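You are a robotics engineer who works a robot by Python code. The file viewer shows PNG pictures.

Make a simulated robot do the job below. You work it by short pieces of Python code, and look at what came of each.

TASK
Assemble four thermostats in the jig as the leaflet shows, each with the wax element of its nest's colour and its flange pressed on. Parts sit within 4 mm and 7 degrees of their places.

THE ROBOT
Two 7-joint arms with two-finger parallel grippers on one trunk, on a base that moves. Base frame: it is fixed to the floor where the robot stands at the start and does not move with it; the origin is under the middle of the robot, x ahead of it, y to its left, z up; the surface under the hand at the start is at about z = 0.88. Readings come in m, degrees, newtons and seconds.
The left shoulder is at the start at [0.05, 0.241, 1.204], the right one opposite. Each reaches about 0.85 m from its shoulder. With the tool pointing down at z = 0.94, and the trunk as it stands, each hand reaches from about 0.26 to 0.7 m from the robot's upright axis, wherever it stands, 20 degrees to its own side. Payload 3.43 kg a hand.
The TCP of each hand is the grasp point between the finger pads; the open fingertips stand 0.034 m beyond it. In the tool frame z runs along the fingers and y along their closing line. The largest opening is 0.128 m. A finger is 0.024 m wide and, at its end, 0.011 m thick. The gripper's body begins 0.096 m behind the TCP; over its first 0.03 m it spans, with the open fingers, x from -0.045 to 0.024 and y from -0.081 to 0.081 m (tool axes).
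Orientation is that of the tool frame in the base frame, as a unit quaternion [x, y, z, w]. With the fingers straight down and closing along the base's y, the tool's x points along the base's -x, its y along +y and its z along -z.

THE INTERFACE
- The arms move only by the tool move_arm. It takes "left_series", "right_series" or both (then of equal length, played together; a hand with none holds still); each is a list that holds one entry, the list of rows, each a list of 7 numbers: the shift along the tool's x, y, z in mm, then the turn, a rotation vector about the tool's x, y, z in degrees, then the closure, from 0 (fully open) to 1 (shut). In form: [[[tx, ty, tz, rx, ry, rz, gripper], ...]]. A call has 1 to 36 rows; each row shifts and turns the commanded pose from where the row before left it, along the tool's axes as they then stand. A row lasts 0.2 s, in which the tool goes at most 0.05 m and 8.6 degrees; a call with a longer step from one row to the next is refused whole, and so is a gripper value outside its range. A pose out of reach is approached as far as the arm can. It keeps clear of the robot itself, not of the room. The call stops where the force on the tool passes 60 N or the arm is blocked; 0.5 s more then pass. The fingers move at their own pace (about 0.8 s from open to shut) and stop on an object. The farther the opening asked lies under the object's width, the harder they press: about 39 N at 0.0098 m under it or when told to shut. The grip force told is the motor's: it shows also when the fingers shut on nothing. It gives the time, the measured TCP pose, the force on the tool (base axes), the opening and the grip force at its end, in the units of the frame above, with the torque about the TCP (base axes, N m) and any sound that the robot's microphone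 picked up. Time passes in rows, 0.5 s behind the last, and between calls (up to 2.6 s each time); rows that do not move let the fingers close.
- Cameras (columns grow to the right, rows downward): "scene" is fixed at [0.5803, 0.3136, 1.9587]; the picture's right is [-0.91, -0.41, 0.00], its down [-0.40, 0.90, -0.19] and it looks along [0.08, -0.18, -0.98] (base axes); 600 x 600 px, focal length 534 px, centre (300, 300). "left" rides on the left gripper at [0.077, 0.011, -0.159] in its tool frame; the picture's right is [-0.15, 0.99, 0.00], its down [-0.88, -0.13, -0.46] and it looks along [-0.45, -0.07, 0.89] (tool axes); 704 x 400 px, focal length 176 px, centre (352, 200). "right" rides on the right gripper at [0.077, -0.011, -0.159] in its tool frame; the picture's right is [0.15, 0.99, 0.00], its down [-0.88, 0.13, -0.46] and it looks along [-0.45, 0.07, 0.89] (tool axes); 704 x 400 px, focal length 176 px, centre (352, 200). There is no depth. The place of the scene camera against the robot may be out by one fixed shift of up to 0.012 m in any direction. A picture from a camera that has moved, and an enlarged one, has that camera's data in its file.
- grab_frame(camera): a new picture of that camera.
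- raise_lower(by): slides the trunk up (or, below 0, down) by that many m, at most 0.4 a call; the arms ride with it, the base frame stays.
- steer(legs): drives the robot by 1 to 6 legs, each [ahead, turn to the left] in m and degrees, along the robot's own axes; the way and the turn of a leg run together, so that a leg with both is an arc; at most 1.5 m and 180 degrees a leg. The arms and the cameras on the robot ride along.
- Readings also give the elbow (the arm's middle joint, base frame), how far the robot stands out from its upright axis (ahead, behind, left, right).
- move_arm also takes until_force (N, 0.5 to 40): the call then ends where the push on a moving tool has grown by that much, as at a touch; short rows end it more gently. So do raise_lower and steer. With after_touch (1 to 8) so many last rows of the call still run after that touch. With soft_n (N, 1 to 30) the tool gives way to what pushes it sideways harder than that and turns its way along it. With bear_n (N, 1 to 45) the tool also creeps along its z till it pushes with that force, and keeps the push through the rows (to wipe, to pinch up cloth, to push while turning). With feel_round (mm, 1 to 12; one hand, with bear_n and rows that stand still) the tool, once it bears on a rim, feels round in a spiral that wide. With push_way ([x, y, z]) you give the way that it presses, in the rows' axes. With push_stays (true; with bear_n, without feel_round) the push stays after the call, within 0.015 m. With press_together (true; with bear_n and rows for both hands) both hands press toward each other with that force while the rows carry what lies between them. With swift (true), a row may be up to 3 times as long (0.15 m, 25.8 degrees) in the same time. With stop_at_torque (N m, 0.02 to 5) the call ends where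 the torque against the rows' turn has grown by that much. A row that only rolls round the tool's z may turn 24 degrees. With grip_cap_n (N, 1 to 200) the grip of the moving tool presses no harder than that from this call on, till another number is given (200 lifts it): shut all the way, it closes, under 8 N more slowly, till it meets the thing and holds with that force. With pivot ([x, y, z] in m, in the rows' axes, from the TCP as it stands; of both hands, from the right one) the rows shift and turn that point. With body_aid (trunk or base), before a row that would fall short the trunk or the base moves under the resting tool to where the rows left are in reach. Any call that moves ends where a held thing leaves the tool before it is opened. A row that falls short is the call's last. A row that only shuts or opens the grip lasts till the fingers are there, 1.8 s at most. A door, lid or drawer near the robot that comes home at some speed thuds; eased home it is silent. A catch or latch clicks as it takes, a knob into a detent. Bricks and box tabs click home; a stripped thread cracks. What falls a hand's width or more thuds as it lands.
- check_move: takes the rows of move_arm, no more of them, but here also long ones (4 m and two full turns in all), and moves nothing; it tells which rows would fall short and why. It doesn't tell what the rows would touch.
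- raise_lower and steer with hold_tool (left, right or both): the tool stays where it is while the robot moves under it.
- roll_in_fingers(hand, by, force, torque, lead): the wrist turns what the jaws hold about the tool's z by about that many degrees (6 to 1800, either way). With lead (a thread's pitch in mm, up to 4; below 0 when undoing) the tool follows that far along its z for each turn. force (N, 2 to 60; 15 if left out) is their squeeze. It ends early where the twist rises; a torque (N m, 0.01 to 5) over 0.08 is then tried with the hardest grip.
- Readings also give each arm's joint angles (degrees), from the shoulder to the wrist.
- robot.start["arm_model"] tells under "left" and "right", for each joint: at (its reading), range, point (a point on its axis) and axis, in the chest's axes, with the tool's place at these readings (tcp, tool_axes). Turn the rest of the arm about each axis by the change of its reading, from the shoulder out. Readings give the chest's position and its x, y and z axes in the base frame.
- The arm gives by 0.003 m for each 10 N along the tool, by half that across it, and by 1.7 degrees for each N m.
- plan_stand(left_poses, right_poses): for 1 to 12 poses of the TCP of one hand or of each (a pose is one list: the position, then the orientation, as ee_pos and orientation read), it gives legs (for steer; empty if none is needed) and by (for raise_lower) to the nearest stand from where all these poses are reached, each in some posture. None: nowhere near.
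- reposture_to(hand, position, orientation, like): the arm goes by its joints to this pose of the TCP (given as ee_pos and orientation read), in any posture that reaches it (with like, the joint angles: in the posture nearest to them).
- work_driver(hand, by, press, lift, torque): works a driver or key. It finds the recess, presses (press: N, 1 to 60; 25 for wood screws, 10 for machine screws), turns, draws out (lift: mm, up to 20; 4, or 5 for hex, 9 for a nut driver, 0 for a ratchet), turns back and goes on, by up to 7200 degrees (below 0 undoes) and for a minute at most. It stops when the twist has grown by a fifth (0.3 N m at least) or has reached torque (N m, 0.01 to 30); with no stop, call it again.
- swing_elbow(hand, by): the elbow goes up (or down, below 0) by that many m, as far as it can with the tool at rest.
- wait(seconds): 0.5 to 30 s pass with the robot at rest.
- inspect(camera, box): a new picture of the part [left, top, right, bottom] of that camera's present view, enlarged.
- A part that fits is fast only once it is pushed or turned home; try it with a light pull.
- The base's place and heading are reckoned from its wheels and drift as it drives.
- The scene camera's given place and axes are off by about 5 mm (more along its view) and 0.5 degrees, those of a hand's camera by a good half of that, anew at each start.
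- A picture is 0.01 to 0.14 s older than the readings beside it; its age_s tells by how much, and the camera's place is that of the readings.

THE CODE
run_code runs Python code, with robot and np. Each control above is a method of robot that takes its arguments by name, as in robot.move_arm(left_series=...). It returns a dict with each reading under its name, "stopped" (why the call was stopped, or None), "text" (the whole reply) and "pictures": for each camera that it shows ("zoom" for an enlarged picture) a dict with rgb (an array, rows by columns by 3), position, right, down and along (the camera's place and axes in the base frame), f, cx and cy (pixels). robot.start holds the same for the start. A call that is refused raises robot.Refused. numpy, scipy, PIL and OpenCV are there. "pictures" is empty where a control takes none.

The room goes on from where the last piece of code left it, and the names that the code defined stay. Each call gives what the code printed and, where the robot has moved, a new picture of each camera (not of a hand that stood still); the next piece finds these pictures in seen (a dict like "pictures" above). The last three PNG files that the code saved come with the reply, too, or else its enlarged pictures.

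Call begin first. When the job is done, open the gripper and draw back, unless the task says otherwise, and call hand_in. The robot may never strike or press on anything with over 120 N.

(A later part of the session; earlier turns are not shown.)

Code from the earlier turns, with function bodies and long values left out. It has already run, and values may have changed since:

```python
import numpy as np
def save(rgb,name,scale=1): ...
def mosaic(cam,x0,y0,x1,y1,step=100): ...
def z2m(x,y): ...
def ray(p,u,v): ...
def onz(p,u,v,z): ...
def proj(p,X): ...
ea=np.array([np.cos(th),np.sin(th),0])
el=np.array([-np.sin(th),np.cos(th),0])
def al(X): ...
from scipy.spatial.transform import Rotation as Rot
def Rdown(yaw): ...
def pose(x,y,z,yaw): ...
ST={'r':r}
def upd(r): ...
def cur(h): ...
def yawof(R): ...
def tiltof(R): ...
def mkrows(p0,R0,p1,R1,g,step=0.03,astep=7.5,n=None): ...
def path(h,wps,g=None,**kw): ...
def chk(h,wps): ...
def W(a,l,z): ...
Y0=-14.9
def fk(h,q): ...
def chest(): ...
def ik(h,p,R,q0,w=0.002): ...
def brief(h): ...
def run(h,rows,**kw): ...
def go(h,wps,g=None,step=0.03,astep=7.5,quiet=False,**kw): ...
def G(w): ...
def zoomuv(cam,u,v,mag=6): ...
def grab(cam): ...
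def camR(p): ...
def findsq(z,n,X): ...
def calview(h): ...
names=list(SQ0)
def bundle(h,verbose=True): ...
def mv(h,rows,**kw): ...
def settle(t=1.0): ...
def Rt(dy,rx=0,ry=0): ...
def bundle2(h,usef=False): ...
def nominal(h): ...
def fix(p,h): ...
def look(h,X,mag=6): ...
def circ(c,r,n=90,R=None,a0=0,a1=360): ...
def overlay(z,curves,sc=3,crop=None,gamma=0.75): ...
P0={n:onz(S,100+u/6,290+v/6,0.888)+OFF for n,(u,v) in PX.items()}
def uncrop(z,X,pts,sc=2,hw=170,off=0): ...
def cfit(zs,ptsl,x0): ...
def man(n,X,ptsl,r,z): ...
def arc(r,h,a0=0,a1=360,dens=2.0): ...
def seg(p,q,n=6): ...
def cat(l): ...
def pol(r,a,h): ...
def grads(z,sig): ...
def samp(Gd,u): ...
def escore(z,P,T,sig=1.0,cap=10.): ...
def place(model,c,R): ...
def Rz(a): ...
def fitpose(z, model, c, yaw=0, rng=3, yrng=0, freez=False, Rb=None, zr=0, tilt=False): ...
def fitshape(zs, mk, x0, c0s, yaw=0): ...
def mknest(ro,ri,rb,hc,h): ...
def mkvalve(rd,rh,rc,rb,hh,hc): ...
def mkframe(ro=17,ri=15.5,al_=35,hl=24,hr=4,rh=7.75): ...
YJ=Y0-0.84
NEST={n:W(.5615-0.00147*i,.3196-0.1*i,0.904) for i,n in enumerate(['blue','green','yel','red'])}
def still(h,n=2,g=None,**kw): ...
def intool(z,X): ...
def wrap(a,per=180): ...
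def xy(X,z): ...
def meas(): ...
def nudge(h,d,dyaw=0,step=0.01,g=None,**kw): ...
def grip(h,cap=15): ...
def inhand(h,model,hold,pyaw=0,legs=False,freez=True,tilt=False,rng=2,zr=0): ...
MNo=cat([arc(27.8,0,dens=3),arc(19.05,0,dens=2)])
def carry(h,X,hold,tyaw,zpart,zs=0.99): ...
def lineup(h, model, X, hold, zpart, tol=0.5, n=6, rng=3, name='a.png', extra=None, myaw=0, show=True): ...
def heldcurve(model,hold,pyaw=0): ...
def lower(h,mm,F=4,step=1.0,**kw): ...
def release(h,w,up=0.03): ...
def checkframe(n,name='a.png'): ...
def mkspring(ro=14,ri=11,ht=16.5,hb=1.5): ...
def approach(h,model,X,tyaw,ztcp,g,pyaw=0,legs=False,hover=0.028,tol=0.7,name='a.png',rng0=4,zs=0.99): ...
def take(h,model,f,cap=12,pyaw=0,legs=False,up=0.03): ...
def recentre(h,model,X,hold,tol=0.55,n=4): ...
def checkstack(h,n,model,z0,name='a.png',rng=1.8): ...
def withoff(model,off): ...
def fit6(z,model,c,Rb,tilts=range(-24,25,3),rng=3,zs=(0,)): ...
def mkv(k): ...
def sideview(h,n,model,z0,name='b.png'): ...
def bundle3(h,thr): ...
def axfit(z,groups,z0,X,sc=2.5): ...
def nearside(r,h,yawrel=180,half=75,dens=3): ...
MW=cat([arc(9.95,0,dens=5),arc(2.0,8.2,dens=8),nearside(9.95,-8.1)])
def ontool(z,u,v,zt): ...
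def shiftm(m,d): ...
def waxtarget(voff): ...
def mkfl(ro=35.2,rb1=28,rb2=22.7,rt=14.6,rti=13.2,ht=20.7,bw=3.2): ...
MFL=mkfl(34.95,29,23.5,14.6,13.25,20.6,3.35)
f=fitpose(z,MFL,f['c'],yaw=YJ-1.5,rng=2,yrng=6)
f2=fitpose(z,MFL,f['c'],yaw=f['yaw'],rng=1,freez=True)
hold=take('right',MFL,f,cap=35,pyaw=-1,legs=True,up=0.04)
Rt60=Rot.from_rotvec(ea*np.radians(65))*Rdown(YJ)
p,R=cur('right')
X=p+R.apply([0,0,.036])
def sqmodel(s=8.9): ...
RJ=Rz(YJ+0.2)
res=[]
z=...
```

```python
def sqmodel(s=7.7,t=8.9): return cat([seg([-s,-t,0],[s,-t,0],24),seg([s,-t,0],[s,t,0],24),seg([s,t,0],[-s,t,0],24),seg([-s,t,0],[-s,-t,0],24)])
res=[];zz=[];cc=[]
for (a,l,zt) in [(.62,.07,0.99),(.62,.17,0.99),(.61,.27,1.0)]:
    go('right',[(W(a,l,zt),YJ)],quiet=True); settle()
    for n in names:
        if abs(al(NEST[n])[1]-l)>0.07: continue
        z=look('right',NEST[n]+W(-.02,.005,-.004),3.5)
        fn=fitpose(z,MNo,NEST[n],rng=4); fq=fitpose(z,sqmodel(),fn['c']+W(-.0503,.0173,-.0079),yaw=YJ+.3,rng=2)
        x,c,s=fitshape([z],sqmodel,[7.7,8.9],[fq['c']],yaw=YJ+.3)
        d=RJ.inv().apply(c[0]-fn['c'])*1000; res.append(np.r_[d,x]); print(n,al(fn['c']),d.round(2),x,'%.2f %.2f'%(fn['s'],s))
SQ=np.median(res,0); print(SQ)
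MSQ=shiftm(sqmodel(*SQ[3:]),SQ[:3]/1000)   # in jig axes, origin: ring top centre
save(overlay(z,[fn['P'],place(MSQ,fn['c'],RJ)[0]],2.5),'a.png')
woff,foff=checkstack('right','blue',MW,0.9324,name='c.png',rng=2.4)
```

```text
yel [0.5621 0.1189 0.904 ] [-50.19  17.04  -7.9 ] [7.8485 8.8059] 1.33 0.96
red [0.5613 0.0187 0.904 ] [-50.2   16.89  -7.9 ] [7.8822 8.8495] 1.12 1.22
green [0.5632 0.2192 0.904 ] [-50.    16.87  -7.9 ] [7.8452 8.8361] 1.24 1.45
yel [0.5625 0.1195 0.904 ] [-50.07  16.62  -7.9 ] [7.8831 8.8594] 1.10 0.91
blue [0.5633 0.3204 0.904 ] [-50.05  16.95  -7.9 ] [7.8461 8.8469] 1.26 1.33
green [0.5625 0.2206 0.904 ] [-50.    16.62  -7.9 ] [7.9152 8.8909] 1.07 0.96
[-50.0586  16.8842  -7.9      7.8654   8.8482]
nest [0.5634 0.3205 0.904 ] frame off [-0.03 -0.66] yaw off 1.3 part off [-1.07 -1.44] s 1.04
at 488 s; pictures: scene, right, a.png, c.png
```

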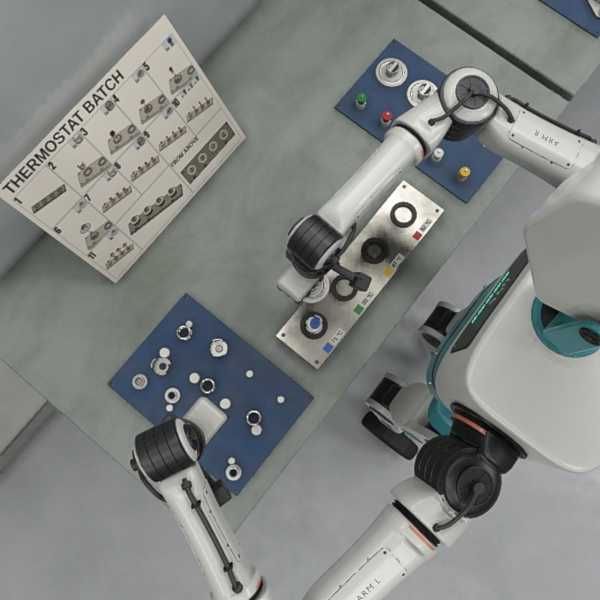

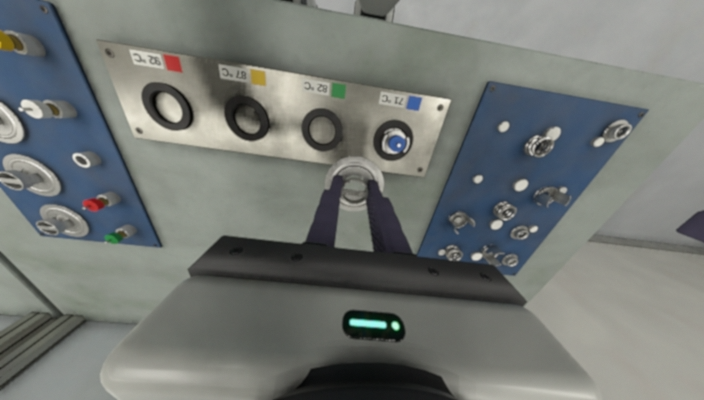

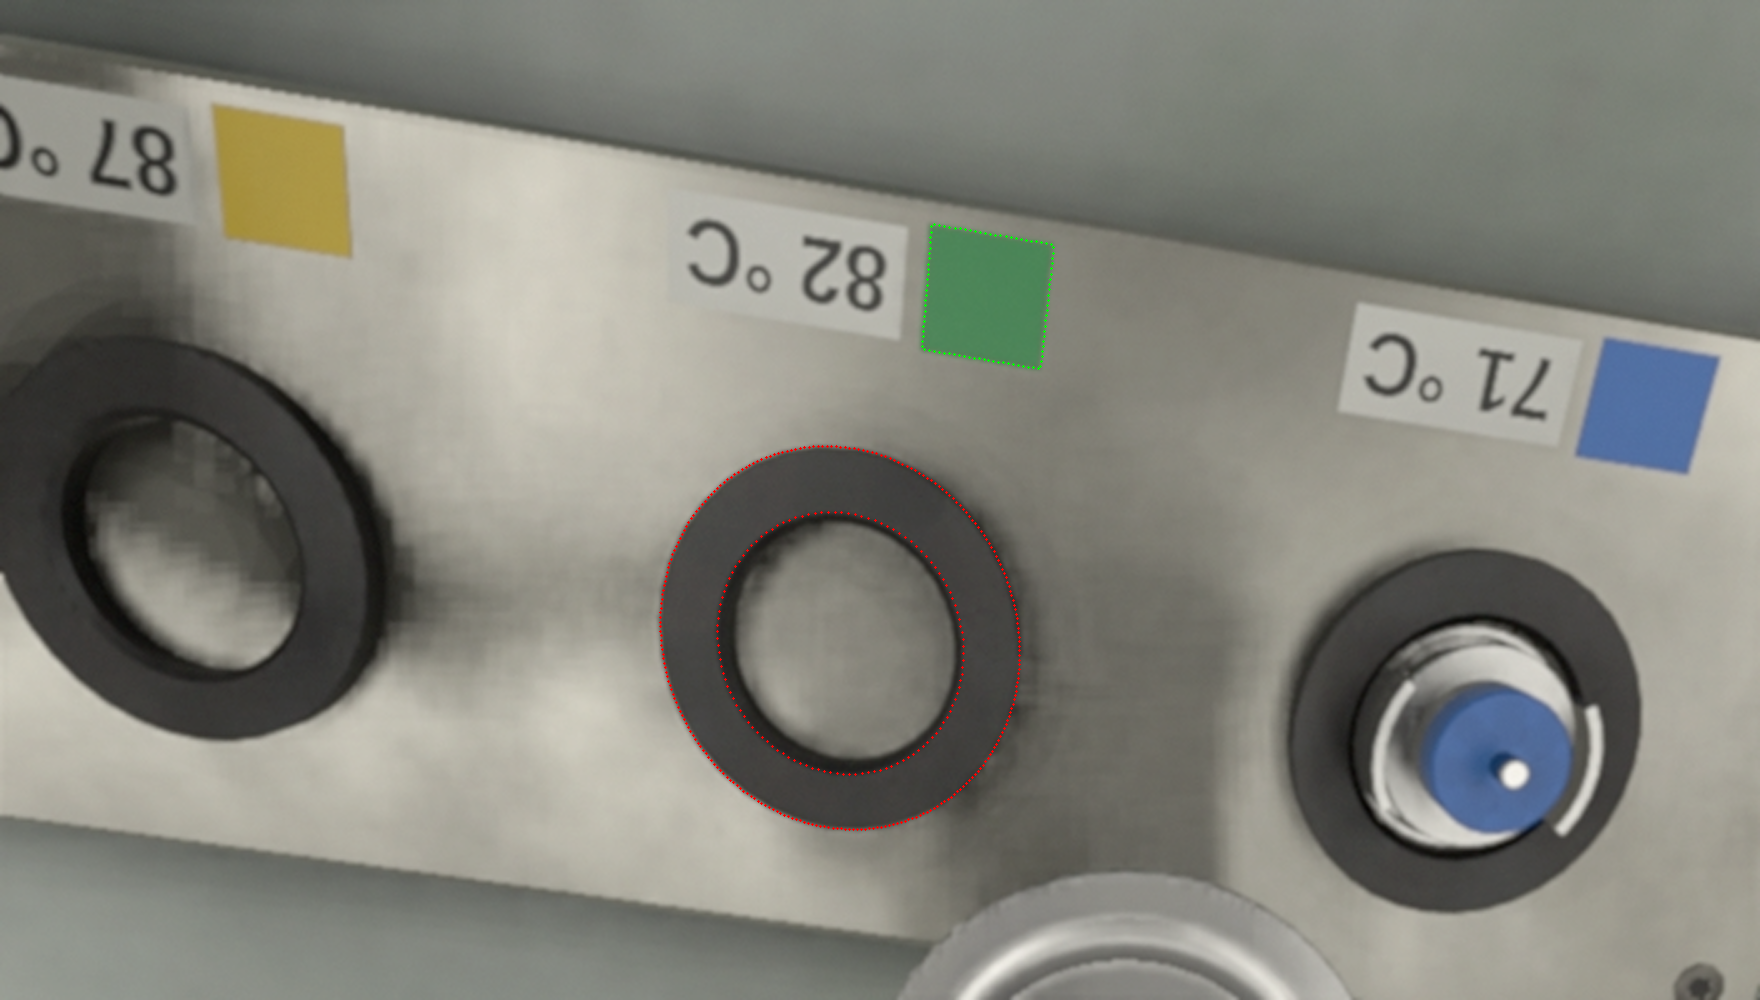

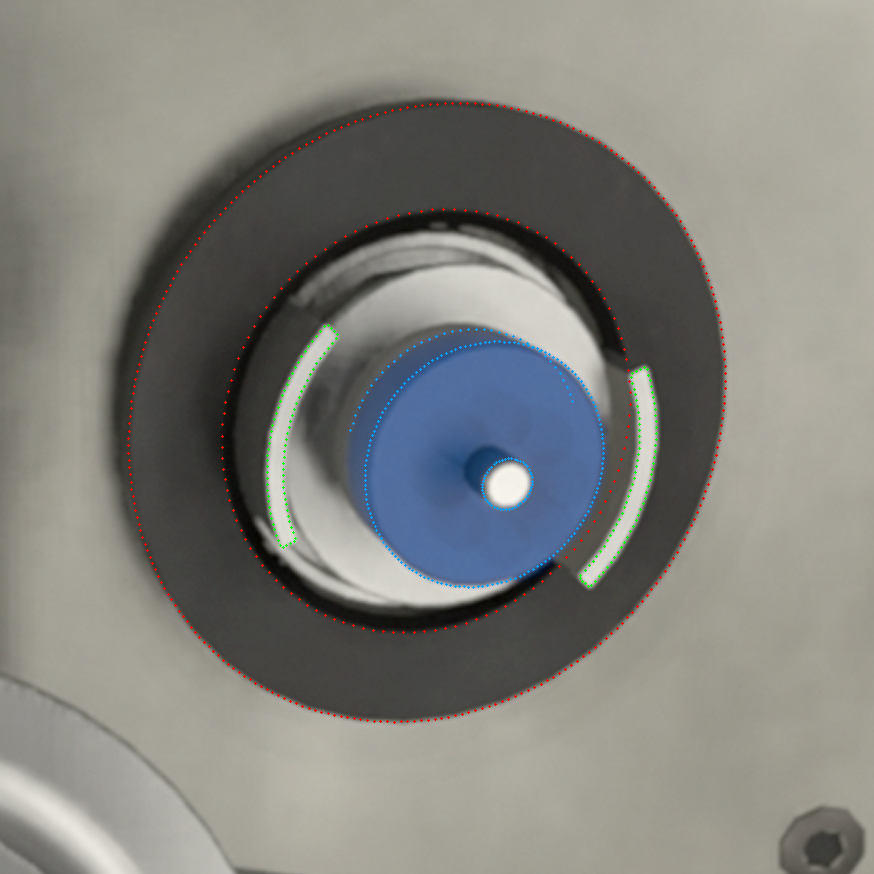

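```python
def lineup(h,model,X,hold,zpart,tol=0.5,n=6,rng=3,name='a.png',extra=None,myaw=0,show=True,lookoff=(0,0,0),mag=6):
    X=np.array(X,float)
    for k in range(n):
        settle(1.0); z=look(h,X+lookoff,mag); f=fitpose(z,model,X,yaw=myaw,rng=rng); X=f['c']
        Pp=z['toolp']+z['toolR'].apply(np.array(hold)/1000); e=xy(X,zpart)-Pp
        print('target',al(X),'s %.2f'%f['s'],'err',(al(e)*1000).round(2),'yaw %.2f tilt %.2f'%(yawof(z['toolR'])-Y0,tiltof(z['toolR'])),ST['r'][h+'_force'])
        if (np.linalg.norm(e[:2])*1000<tol and abs(e[2])<0.0012) or k==n-1: break
        gain=0.85 if np.linalg.norm(e[:2])>0.002 else 0.6
        r=nudge(h,e*[gain,gain,0.9 if abs(e[2])>.002 else 0.5],step=0.003,until_force=4)
        if r['stopped']: print('TOUCH',brief(h)); break
    if show: save(overlay(z,[f['P']]+(extra(z) if extra else []),2.5,(X+lookoff,190)),name)
    f['e']=e; f['z']=z
    return f
fh=inhand('right',MFL,hold,-1,True,True,True); hold=np.r_[fh['hold'][:2],33.9]; fyaw=fh['yaw']
fo=W(-0.00015,-0.0006,0)
MT=shiftm(MSQ,-RJ.inv().apply(fo))
carry('right',NEST['blue']+fo,hold,YJ+0.3-fyaw,0.953,zs=1.0)
LO=W(-.022,.005,0)
fn=lineup('right',MT,NEST['blue']+fo,hold,0.951,myaw=YJ+.2,tol=0.8,lookoff=LO,mag=4,extra=heldcurve(MFL,hold,fyaw),name='b.png')
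r=lower('right',21.5,F=2.5,step=1.0)
if not ST['r']['stopped'] and cur('right')[0][2]<0.966:
    fn=lineup('right',MT,NEST['blue']+fo,hold,0.9295,myaw=YJ+.2,tol=0.4,n=8,lookoff=LO,mag=4,extra=heldcurve(MFL,hold,fyaw))
```

```text
in hand [-0.19 -0.49 34.51] yaw 0.3 tilt [0.1 0. ] s 0.60
target [0.5633 0.3183 0.904 ] s 1.19 err [ 0.1   0.99 -0.3 ] yaw -0.70 tilt 0.04 [-0.6, 0.5, -0.5]
target [0.5633 0.3182 0.904 ] s 1.18 err [ 0.2   0.95 -0.29] yaw -0.69 tilt 0.04 [-0.2, 0.0, -0.4]
target [0.5627 0.319  0.904 ] s 1.19 err [ 0.11 -0.26 -0.63] yaw -0.71 tilt 0.07 [0.7, -0.3, -0.5]
right: al=[0.5637 0.3203 0.964 ] yaw=-0.61 tilt=0.11 F=[0.4, 0.6, -0.5] T=[-0.02, 0.01, 0.03] open=0.0285 gf=34.3 stop=None | right joints allow a turn about the tool's z of: [250.0, -80.0]
  then [0.5636 0.3202 0.964 ] [-0.4, 0.5, -0.4]
target [0.5627 0.3193 0.904 ] s 1.13 err [ 0.28 -0.21 -1.79] yaw -0.61 tilt 0.08 [0.3, 1.3, -0.4]
target [0.5635 0.3174 0.904 ] s 1.13 err [ 0.17 -0.34  0.6 ] yaw -0.60 tilt 0.03 [-0.2, 0.0, 0.4]
at 503 s; pictures: scene, right, b.png, a.png
```

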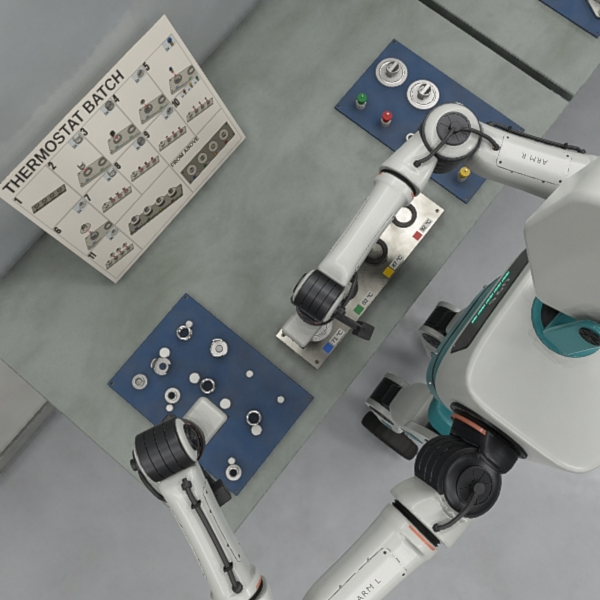

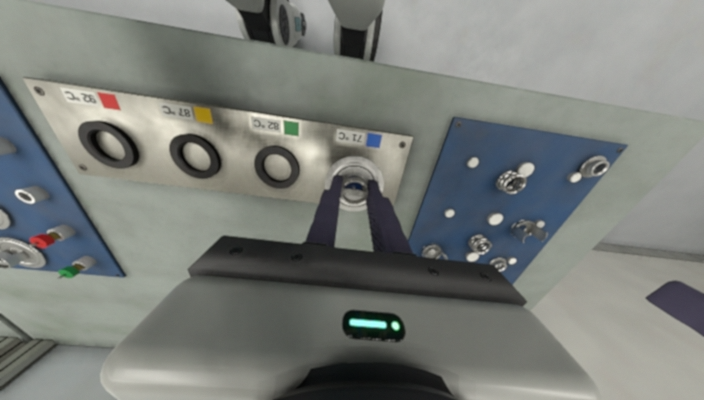

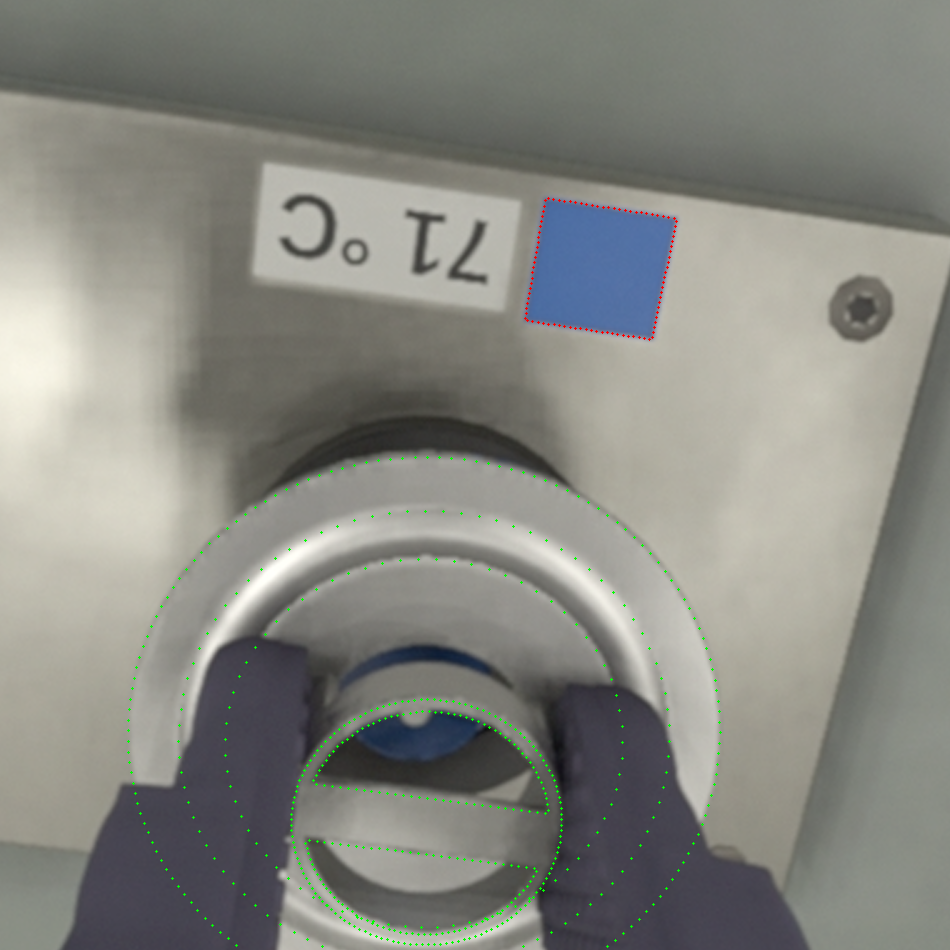

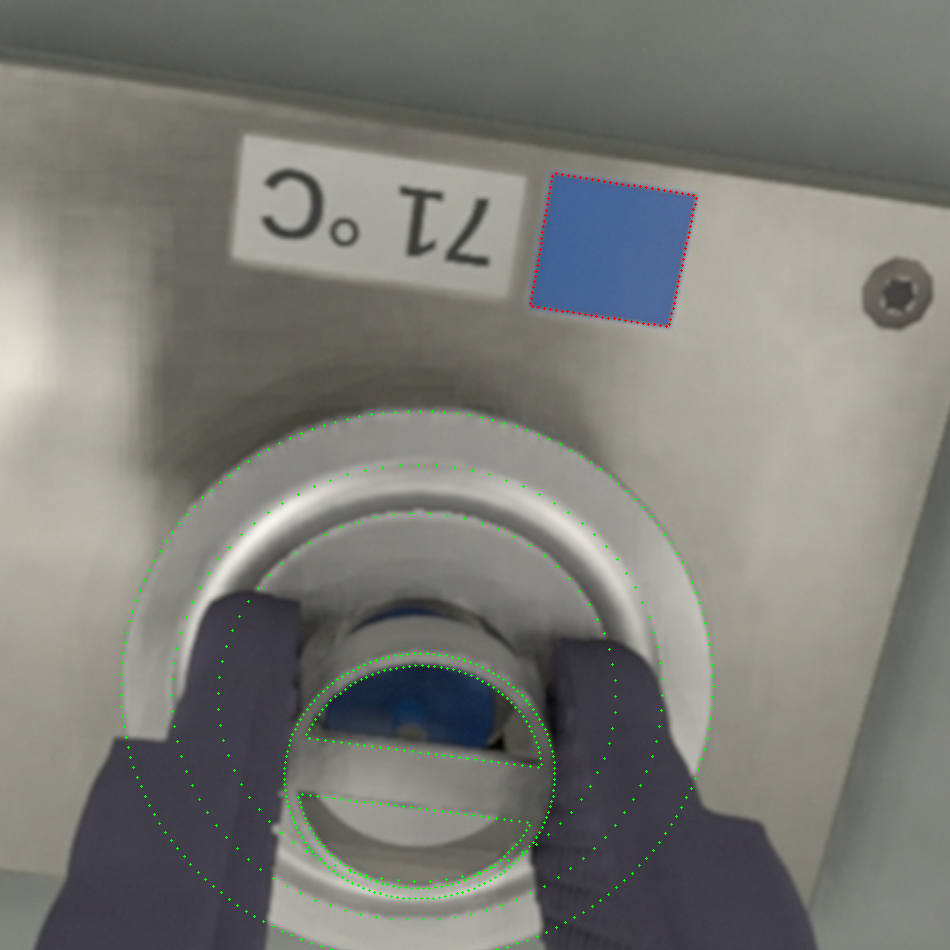

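```python
def flstate(n,tag='',name='a.png'):
    z=look('right',NEST[n]+LO,4); fq=fitpose(z,MSQ,NEST[n],yaw=YJ+.2,rng=3)
    fh=inhand('right',MFL,hold,fyaw,True,False,True)
    print(tag,'TCP z',cur('right')[0][2],'flange z %.4f'%fh['c'][2],'off nest',(al(fh['c']-fq['c'])*1000)[:2].round(2))
    zl=look('left',NEST[n]+[0,0,.015],6)
    save(np.hstack([overlay(fh['z'],[],2,(fh['c'],200)),overlay(zl,[],2,(NEST[n]+[0,0,.015],200))]),name)
r=lower('right',9,F=3,step=0.5)
flstate('blue')
```

```text
right: al=[0.5626 0.3193 0.9561] yaw=-0.61 tilt=0.00 F=[-0.5, -0.8, 0.2] T=[0.01, 0.02, 0.0] open=0.0285 gf=35.0 stop=stopped in row 17 (right hand): the force on the tool changed by as much as was asked; the commanded pose now lies on the row's line, as far along as the tool got | right joints allow a turn about the tool's z of: [260.0, -80.0] / heard: snap / stopped in row 17 (right hand): the force on the tool changed by as much as was asked; the commanded pose now lies on the row's line, as far along as the tool got
  then [0.5627 0.3193 0.9561] [0.3, 0.8, 0.4]
in hand [ 0.11 -0.66 33.9 ] yaw -1.3 tilt [-0.4  0. ] s 0.65
 TCP z 0.9561 flange z 0.9230 off nest [-0.14 -0.77]
at 508 s; pictures: scene, right, a.png
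```

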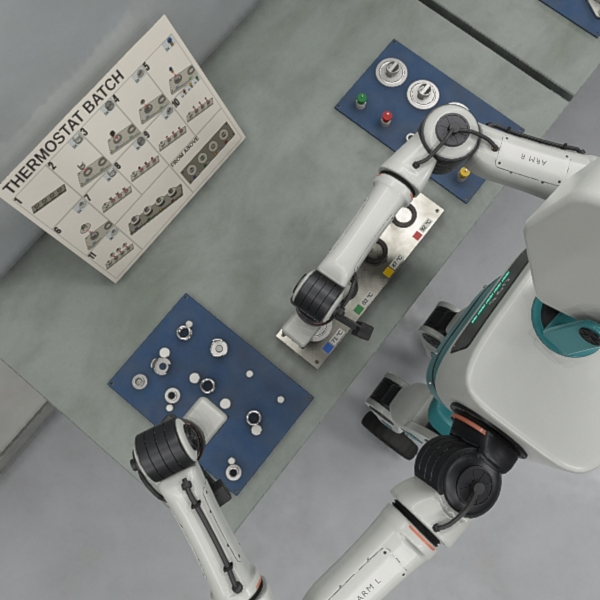

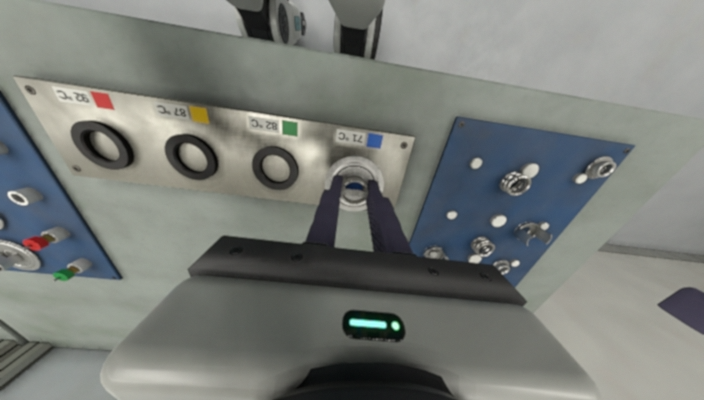

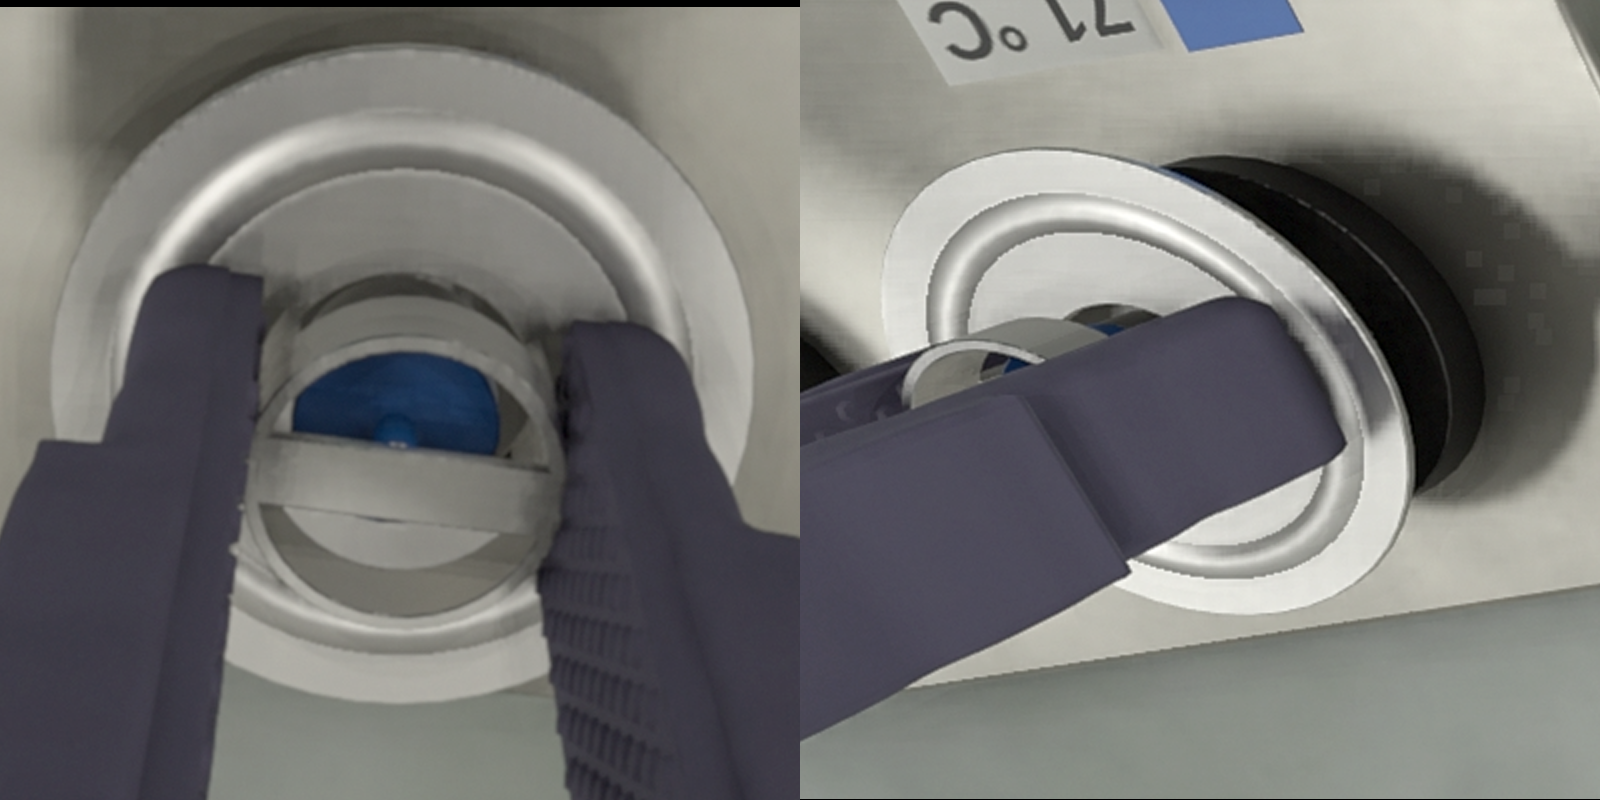

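```python
def press(h,F=15):
    r=still(h,8,bear_n=F); print('press',brief(h)); r=settle(0.8); print('  then',al(cur(h)[0]),r[h+'_force'])
press('right',15)
def handpic(): 
    return fix(zoomuv('right',352,185),'right')
z0=handpic(); zl0=look('left',NEST['blue']+[0,0,.015],6)
r=run('right',[[0,0,-0.8,0,0,0,1.0]]*5,until_force=6); print(brief('right')); settle(0.8); print(al(cur('right')[0]),ST['r']['right_force'])
z1=handpic(); zl1=look('left',NEST['blue']+[0,0,.015],6)
X=z0['toolp']+z0['toolR'].apply(hold/1000); X1=z1['toolp']+z1['toolR'].apply(hold/1000)
save(np.hstack([overlay(z0,[],3,(X+[0,0,.01],130)),overlay(z1,[],3,(X1+[0,0,.01],130))]),'a.png')
save(np.hstack([overlay(k,[],2,(NEST['blue']+[0,0,.015],200),gamma=.5) for k in (zl0,zl1)]),'b.png')
```

```text
press right: al=[0.5627 0.3194 0.956 ] yaw=-0.61 tilt=0.00 F=[-0.3, -0.9, 15.6] T=[-0.07, 0.12, -0.01] open=0.0285 gf=34.5 stop=None | right joints allow a turn about the tool's z of: [260.0, -80.0]
  then [0.5627 0.3194 0.956 ] [-0.8, -1.4, 15.3]
right: al=[0.5626 0.3194 0.9561] yaw=-0.61 tilt=0.11 F=[-0.8, 0.4, -0.8] T=[-0.01, 0.02, -0.01] open=0.0285 gf=34.4 stop=stopped in row 2 (right hand): the force on the tool changed by as much as was asked; the commanded pose now lies on the row's line, as far along as the tool got | right joints allow a turn about the tool's z of: [260.0, -80.0] / stopped in row 2 (right hand): the force on the tool changed by as much as was asked; the commanded pose now lies on the row's line, as far along as the tool got
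[0.5627 0.3194 0.9561] [-0.7, -1.1, -0.8]
at 512 s; pictures: scene, a.png, b.png
```

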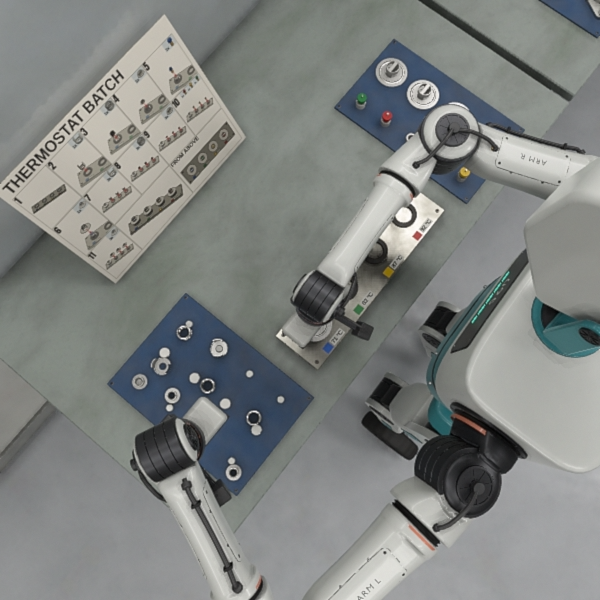

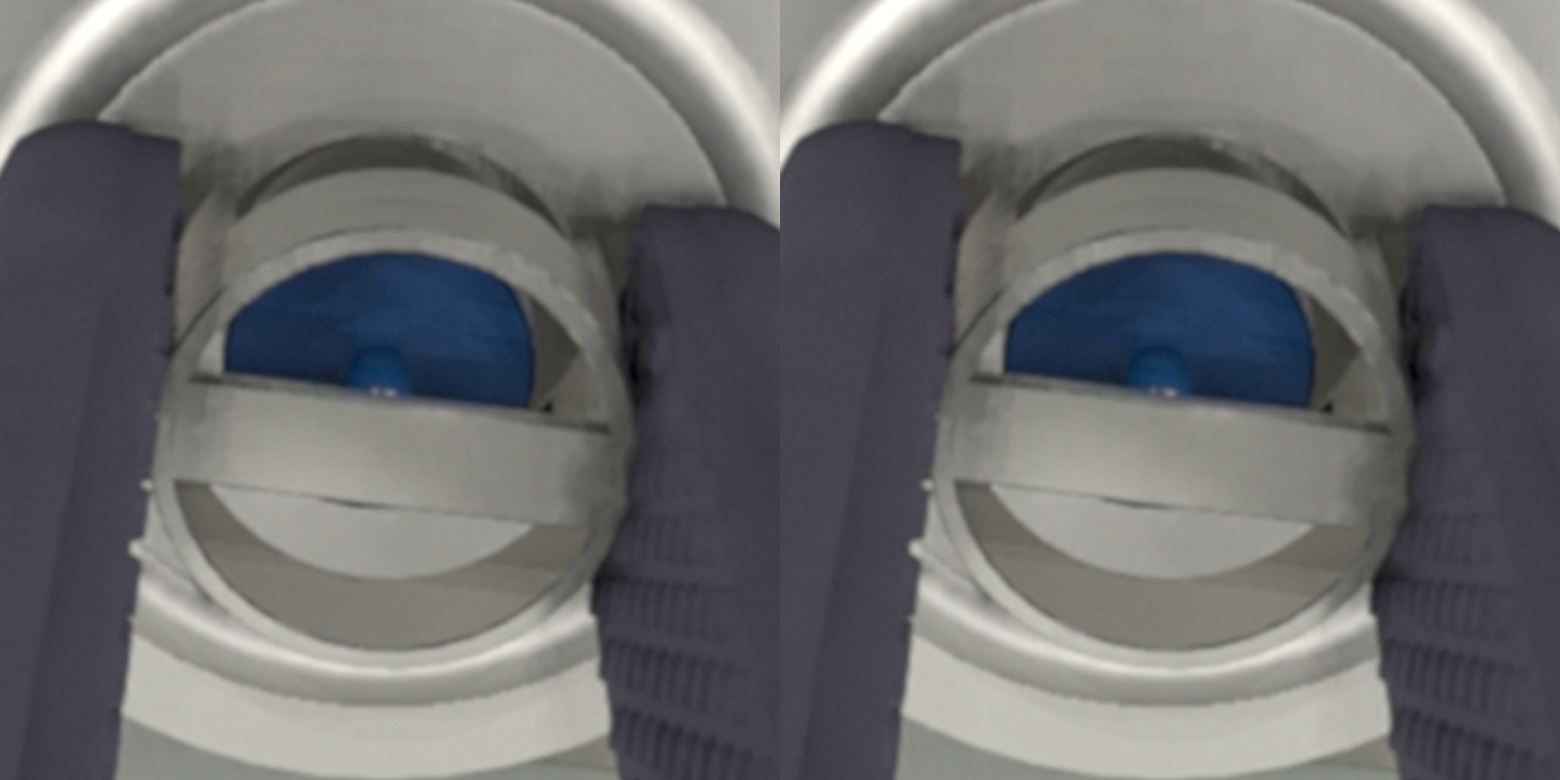

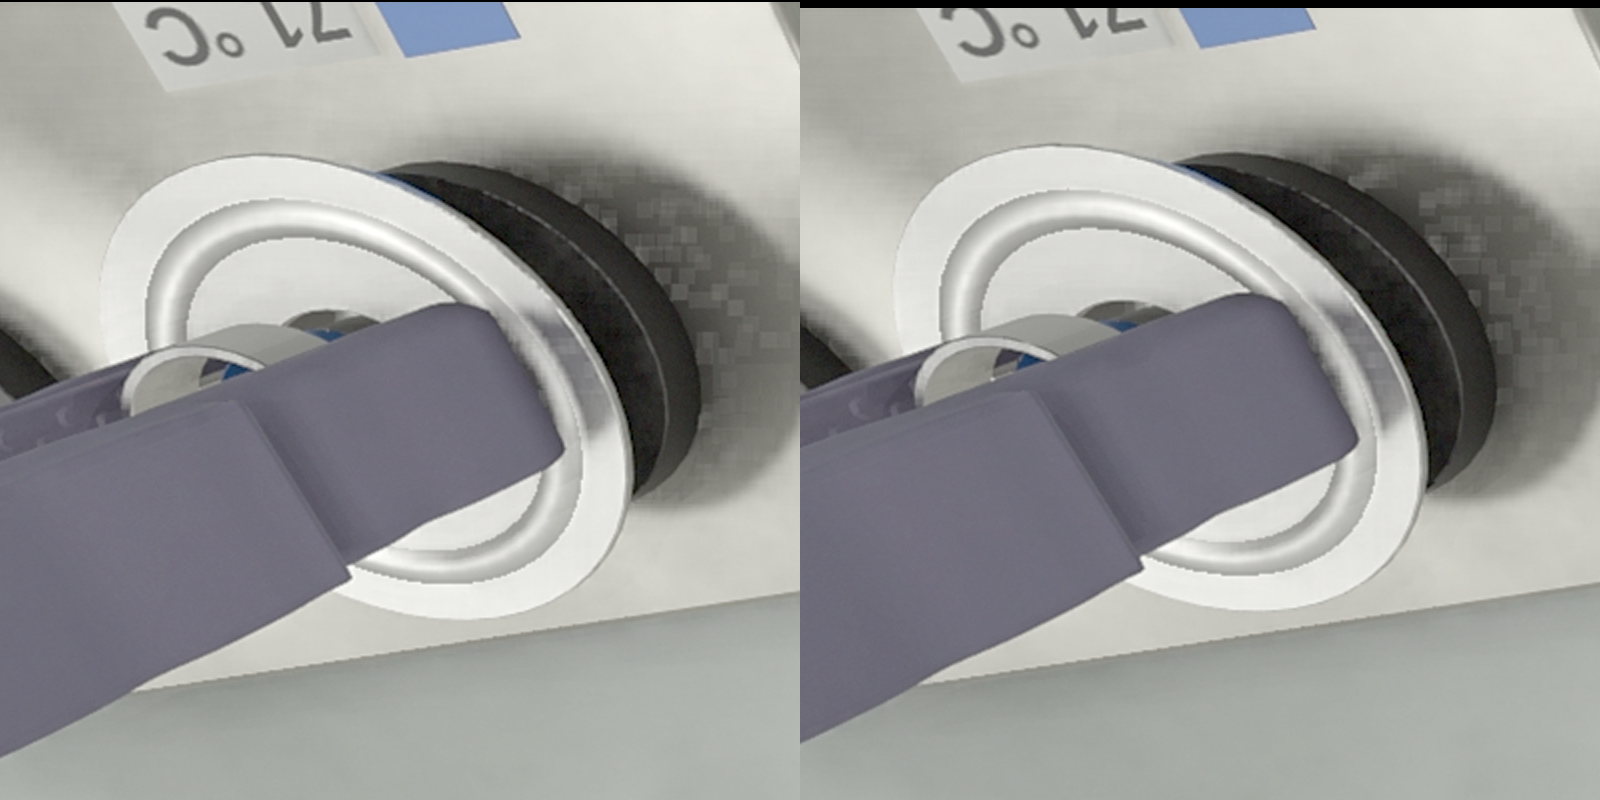

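```python
def pull(n):
    z0=handpic(); zl0=look('left',NEST[n]+[0,0,.015],6); p0=cur('right')[0]
    r=run('right',[[0,0,-0.6,0,0,0,1.0]]*6,until_force=4); print(brief('right')); settle(0.8); print('rose',(cur('right')[0]-p0)*1000,ST['r']['right_force'])
    z1=handpic(); zl1=look('left',NEST[n]+[0,0,.015],6)
    X=z0['toolp']+z0['toolR'].apply(hold/1000); X1=z1['toolp']+z1['toolR'].apply(hold/1000)
    save(np.hstack([overlay(z0,[],3,(X+[0,0,.01],130)),overlay(z1,[],3,(X1+[0,0,.01],130))]),'a.png')
    save(np.hstack([overlay(k,[],2,(NEST[n]+[0,0,.015],200),gamma=.5) for k in (zl0,zl1)]),'b.png')
pull('blue')
```

```text
right: al=[0.565  0.3196 0.9601] yaw=-0.61 tilt=0.11 F=[-1.0, 0.4, -1.0] T=[-0.02, 0.0, -0.05] open=0.0285 gf=33.8 stop=None | right joints allow a turn about the tool's z of: [260.0, -80.0]
rose [ 2.4 -0.5  3.9] [-0.2, 0.5, -0.7]
at 515 s; pictures: scene, right, a.png, b.png
```

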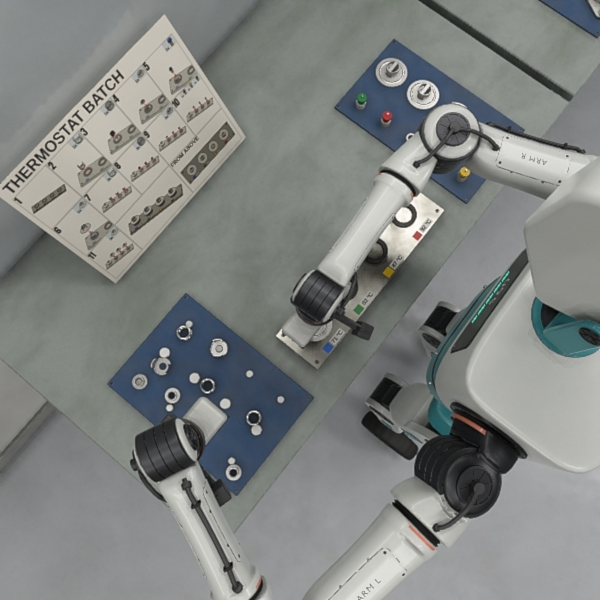

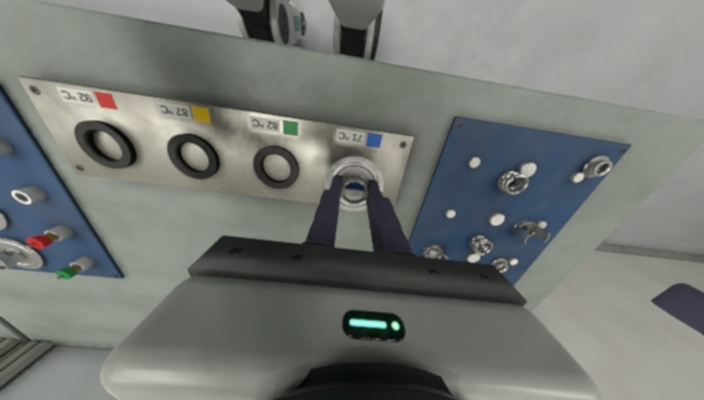

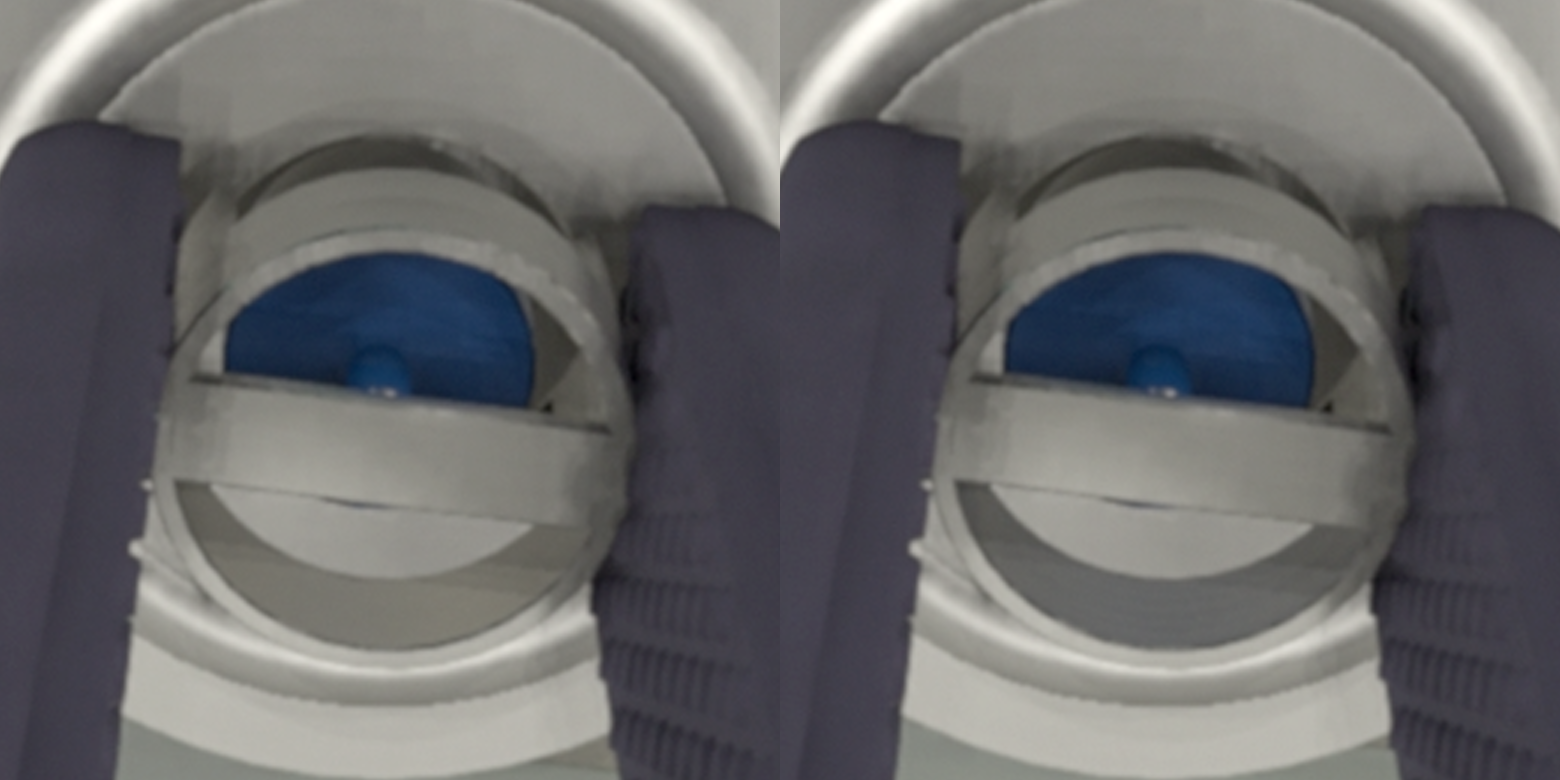

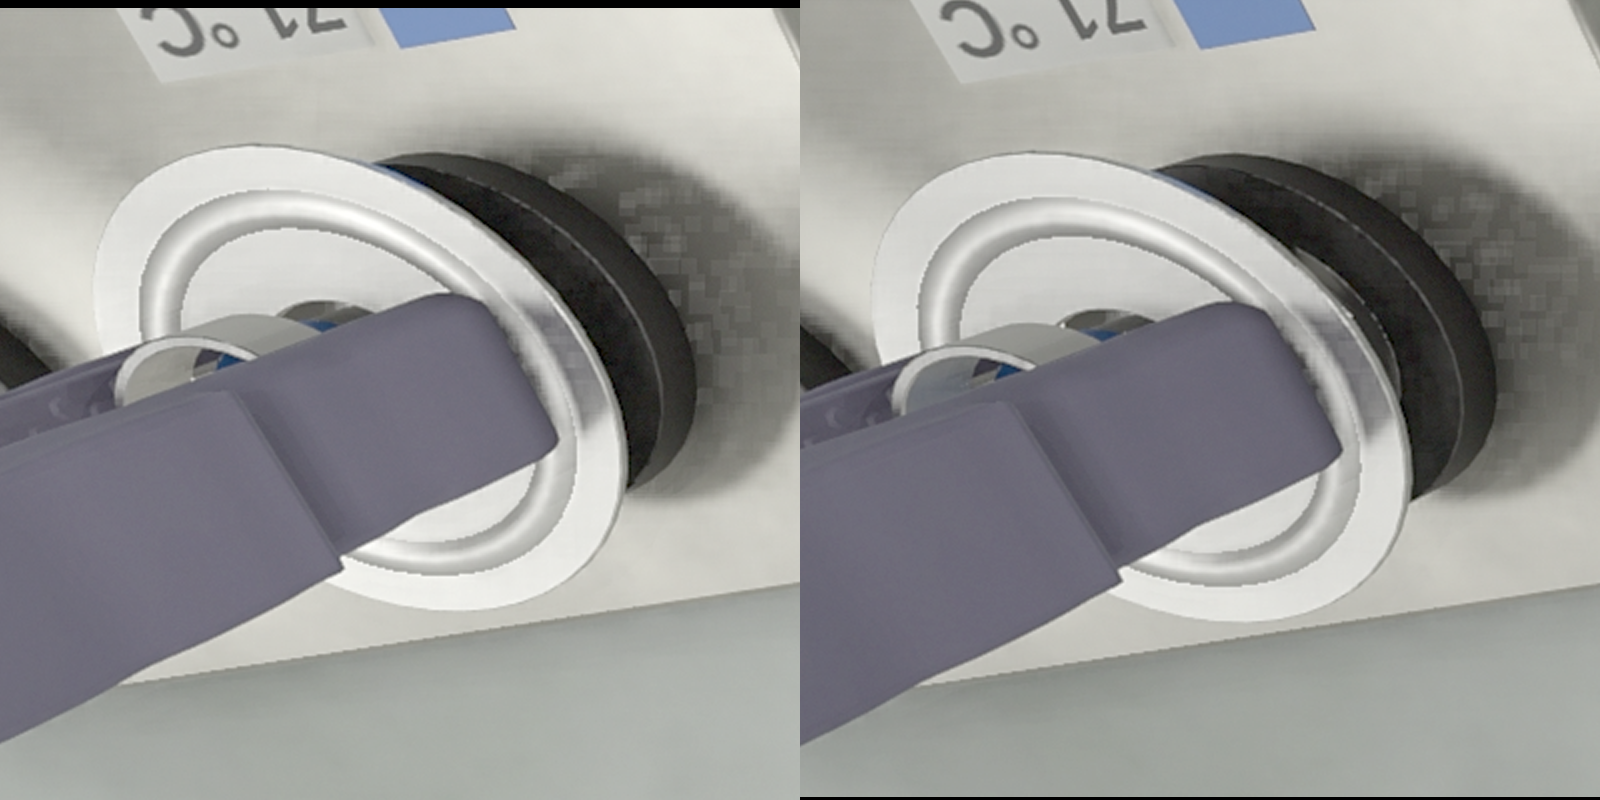

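```python
lower('right',7,F=3,step=0.6); flstate('blue',name='b.png')
release('right',0.044,up=0.035)
def checkflange(n,name='a.png'):
    z=look('right',NEST[n]+LO+[0,0,.005],4); fq=fitpose(z,MSQ,NEST[n],yaw=YJ+.2,rng=4); ff=fitpose(z,MFL,xy(fq['c'],0.9227),yaw=YJ,rng=2,yrng=6,tilt=True); f2=fitpose(z,MFL,ff['c'],yaw=ff['yaw'],rng=.4,freez=True)
    print(n,'flange off',(al(ff['c']-fq['c'])*1000)[:2].round(2),'yaw off %.1f'%(ff['yaw']-YJ-.25),'tilt',ff['tilt'].round(1),'z by size %.4f'%f2['c'][2])
    save(overlay(z,[fq['P'],ff['P']],2.5),name)
checkflange('blue')
p,R=cur('right')
go('right',[(xy(p,1.04),R),(W(.6,-.25,1.06),YJ)])
```

```text
right: al=[0.5621 0.3198 0.9566] yaw=-0.61 tilt=0.00 F=[-0.4, 0.1, 0.7] T=[0.02, 0.0, -0.03] open=0.0285 gf=34.1 stop=stopped in row 8 (right hand): the force on the tool changed by as much as was asked; the commanded pose now lies on the row's line, as far along as the tool got | right joints allow a turn about the tool's z of: [260.0, -80.0] / stopped in row 8 (right hand): the force on the tool changed by as much as was asked; the commanded pose now lies on the row's line, as far along as the tool got
  then [0.5616 0.3196 0.9567] [1.2, 1.2, -0.8]
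in hand [ 0.09 -0.65 33.9 ] yaw -1.6 tilt [-0.5  0. ] s 0.67
 TCP z 0.9567 flange z 0.9232 off nest [-0.54 -0.86]
right: al=[0.5631 0.3192 0.956 ] yaw=-0.61 tilt=0.26 F=[0.4, 0.1, -0.3] T=[-0.02, 0.01, -0.03] open=0.0444 gf=0.0 stop=None | right joints allow a turn about the tool's z of: [260.0, -80.0]
blue flange off [-0.09 -0.44] yaw off 0.6 tilt [-0.2  0. ] z by size 0.9226
right: al=[ 0.5994 -0.2508  1.0619] yaw=-0.62 tilt=0.26 F=[-0.3, 0.7, -0.1] T=[-0.01, -0.01, 0.02] open=0.0444 gf=0.0 stop=None | right joints allow a turn about the tool's z of: [320.0, -20.0]
at 526 s; pictures: scene, right, b.png, a.png
```

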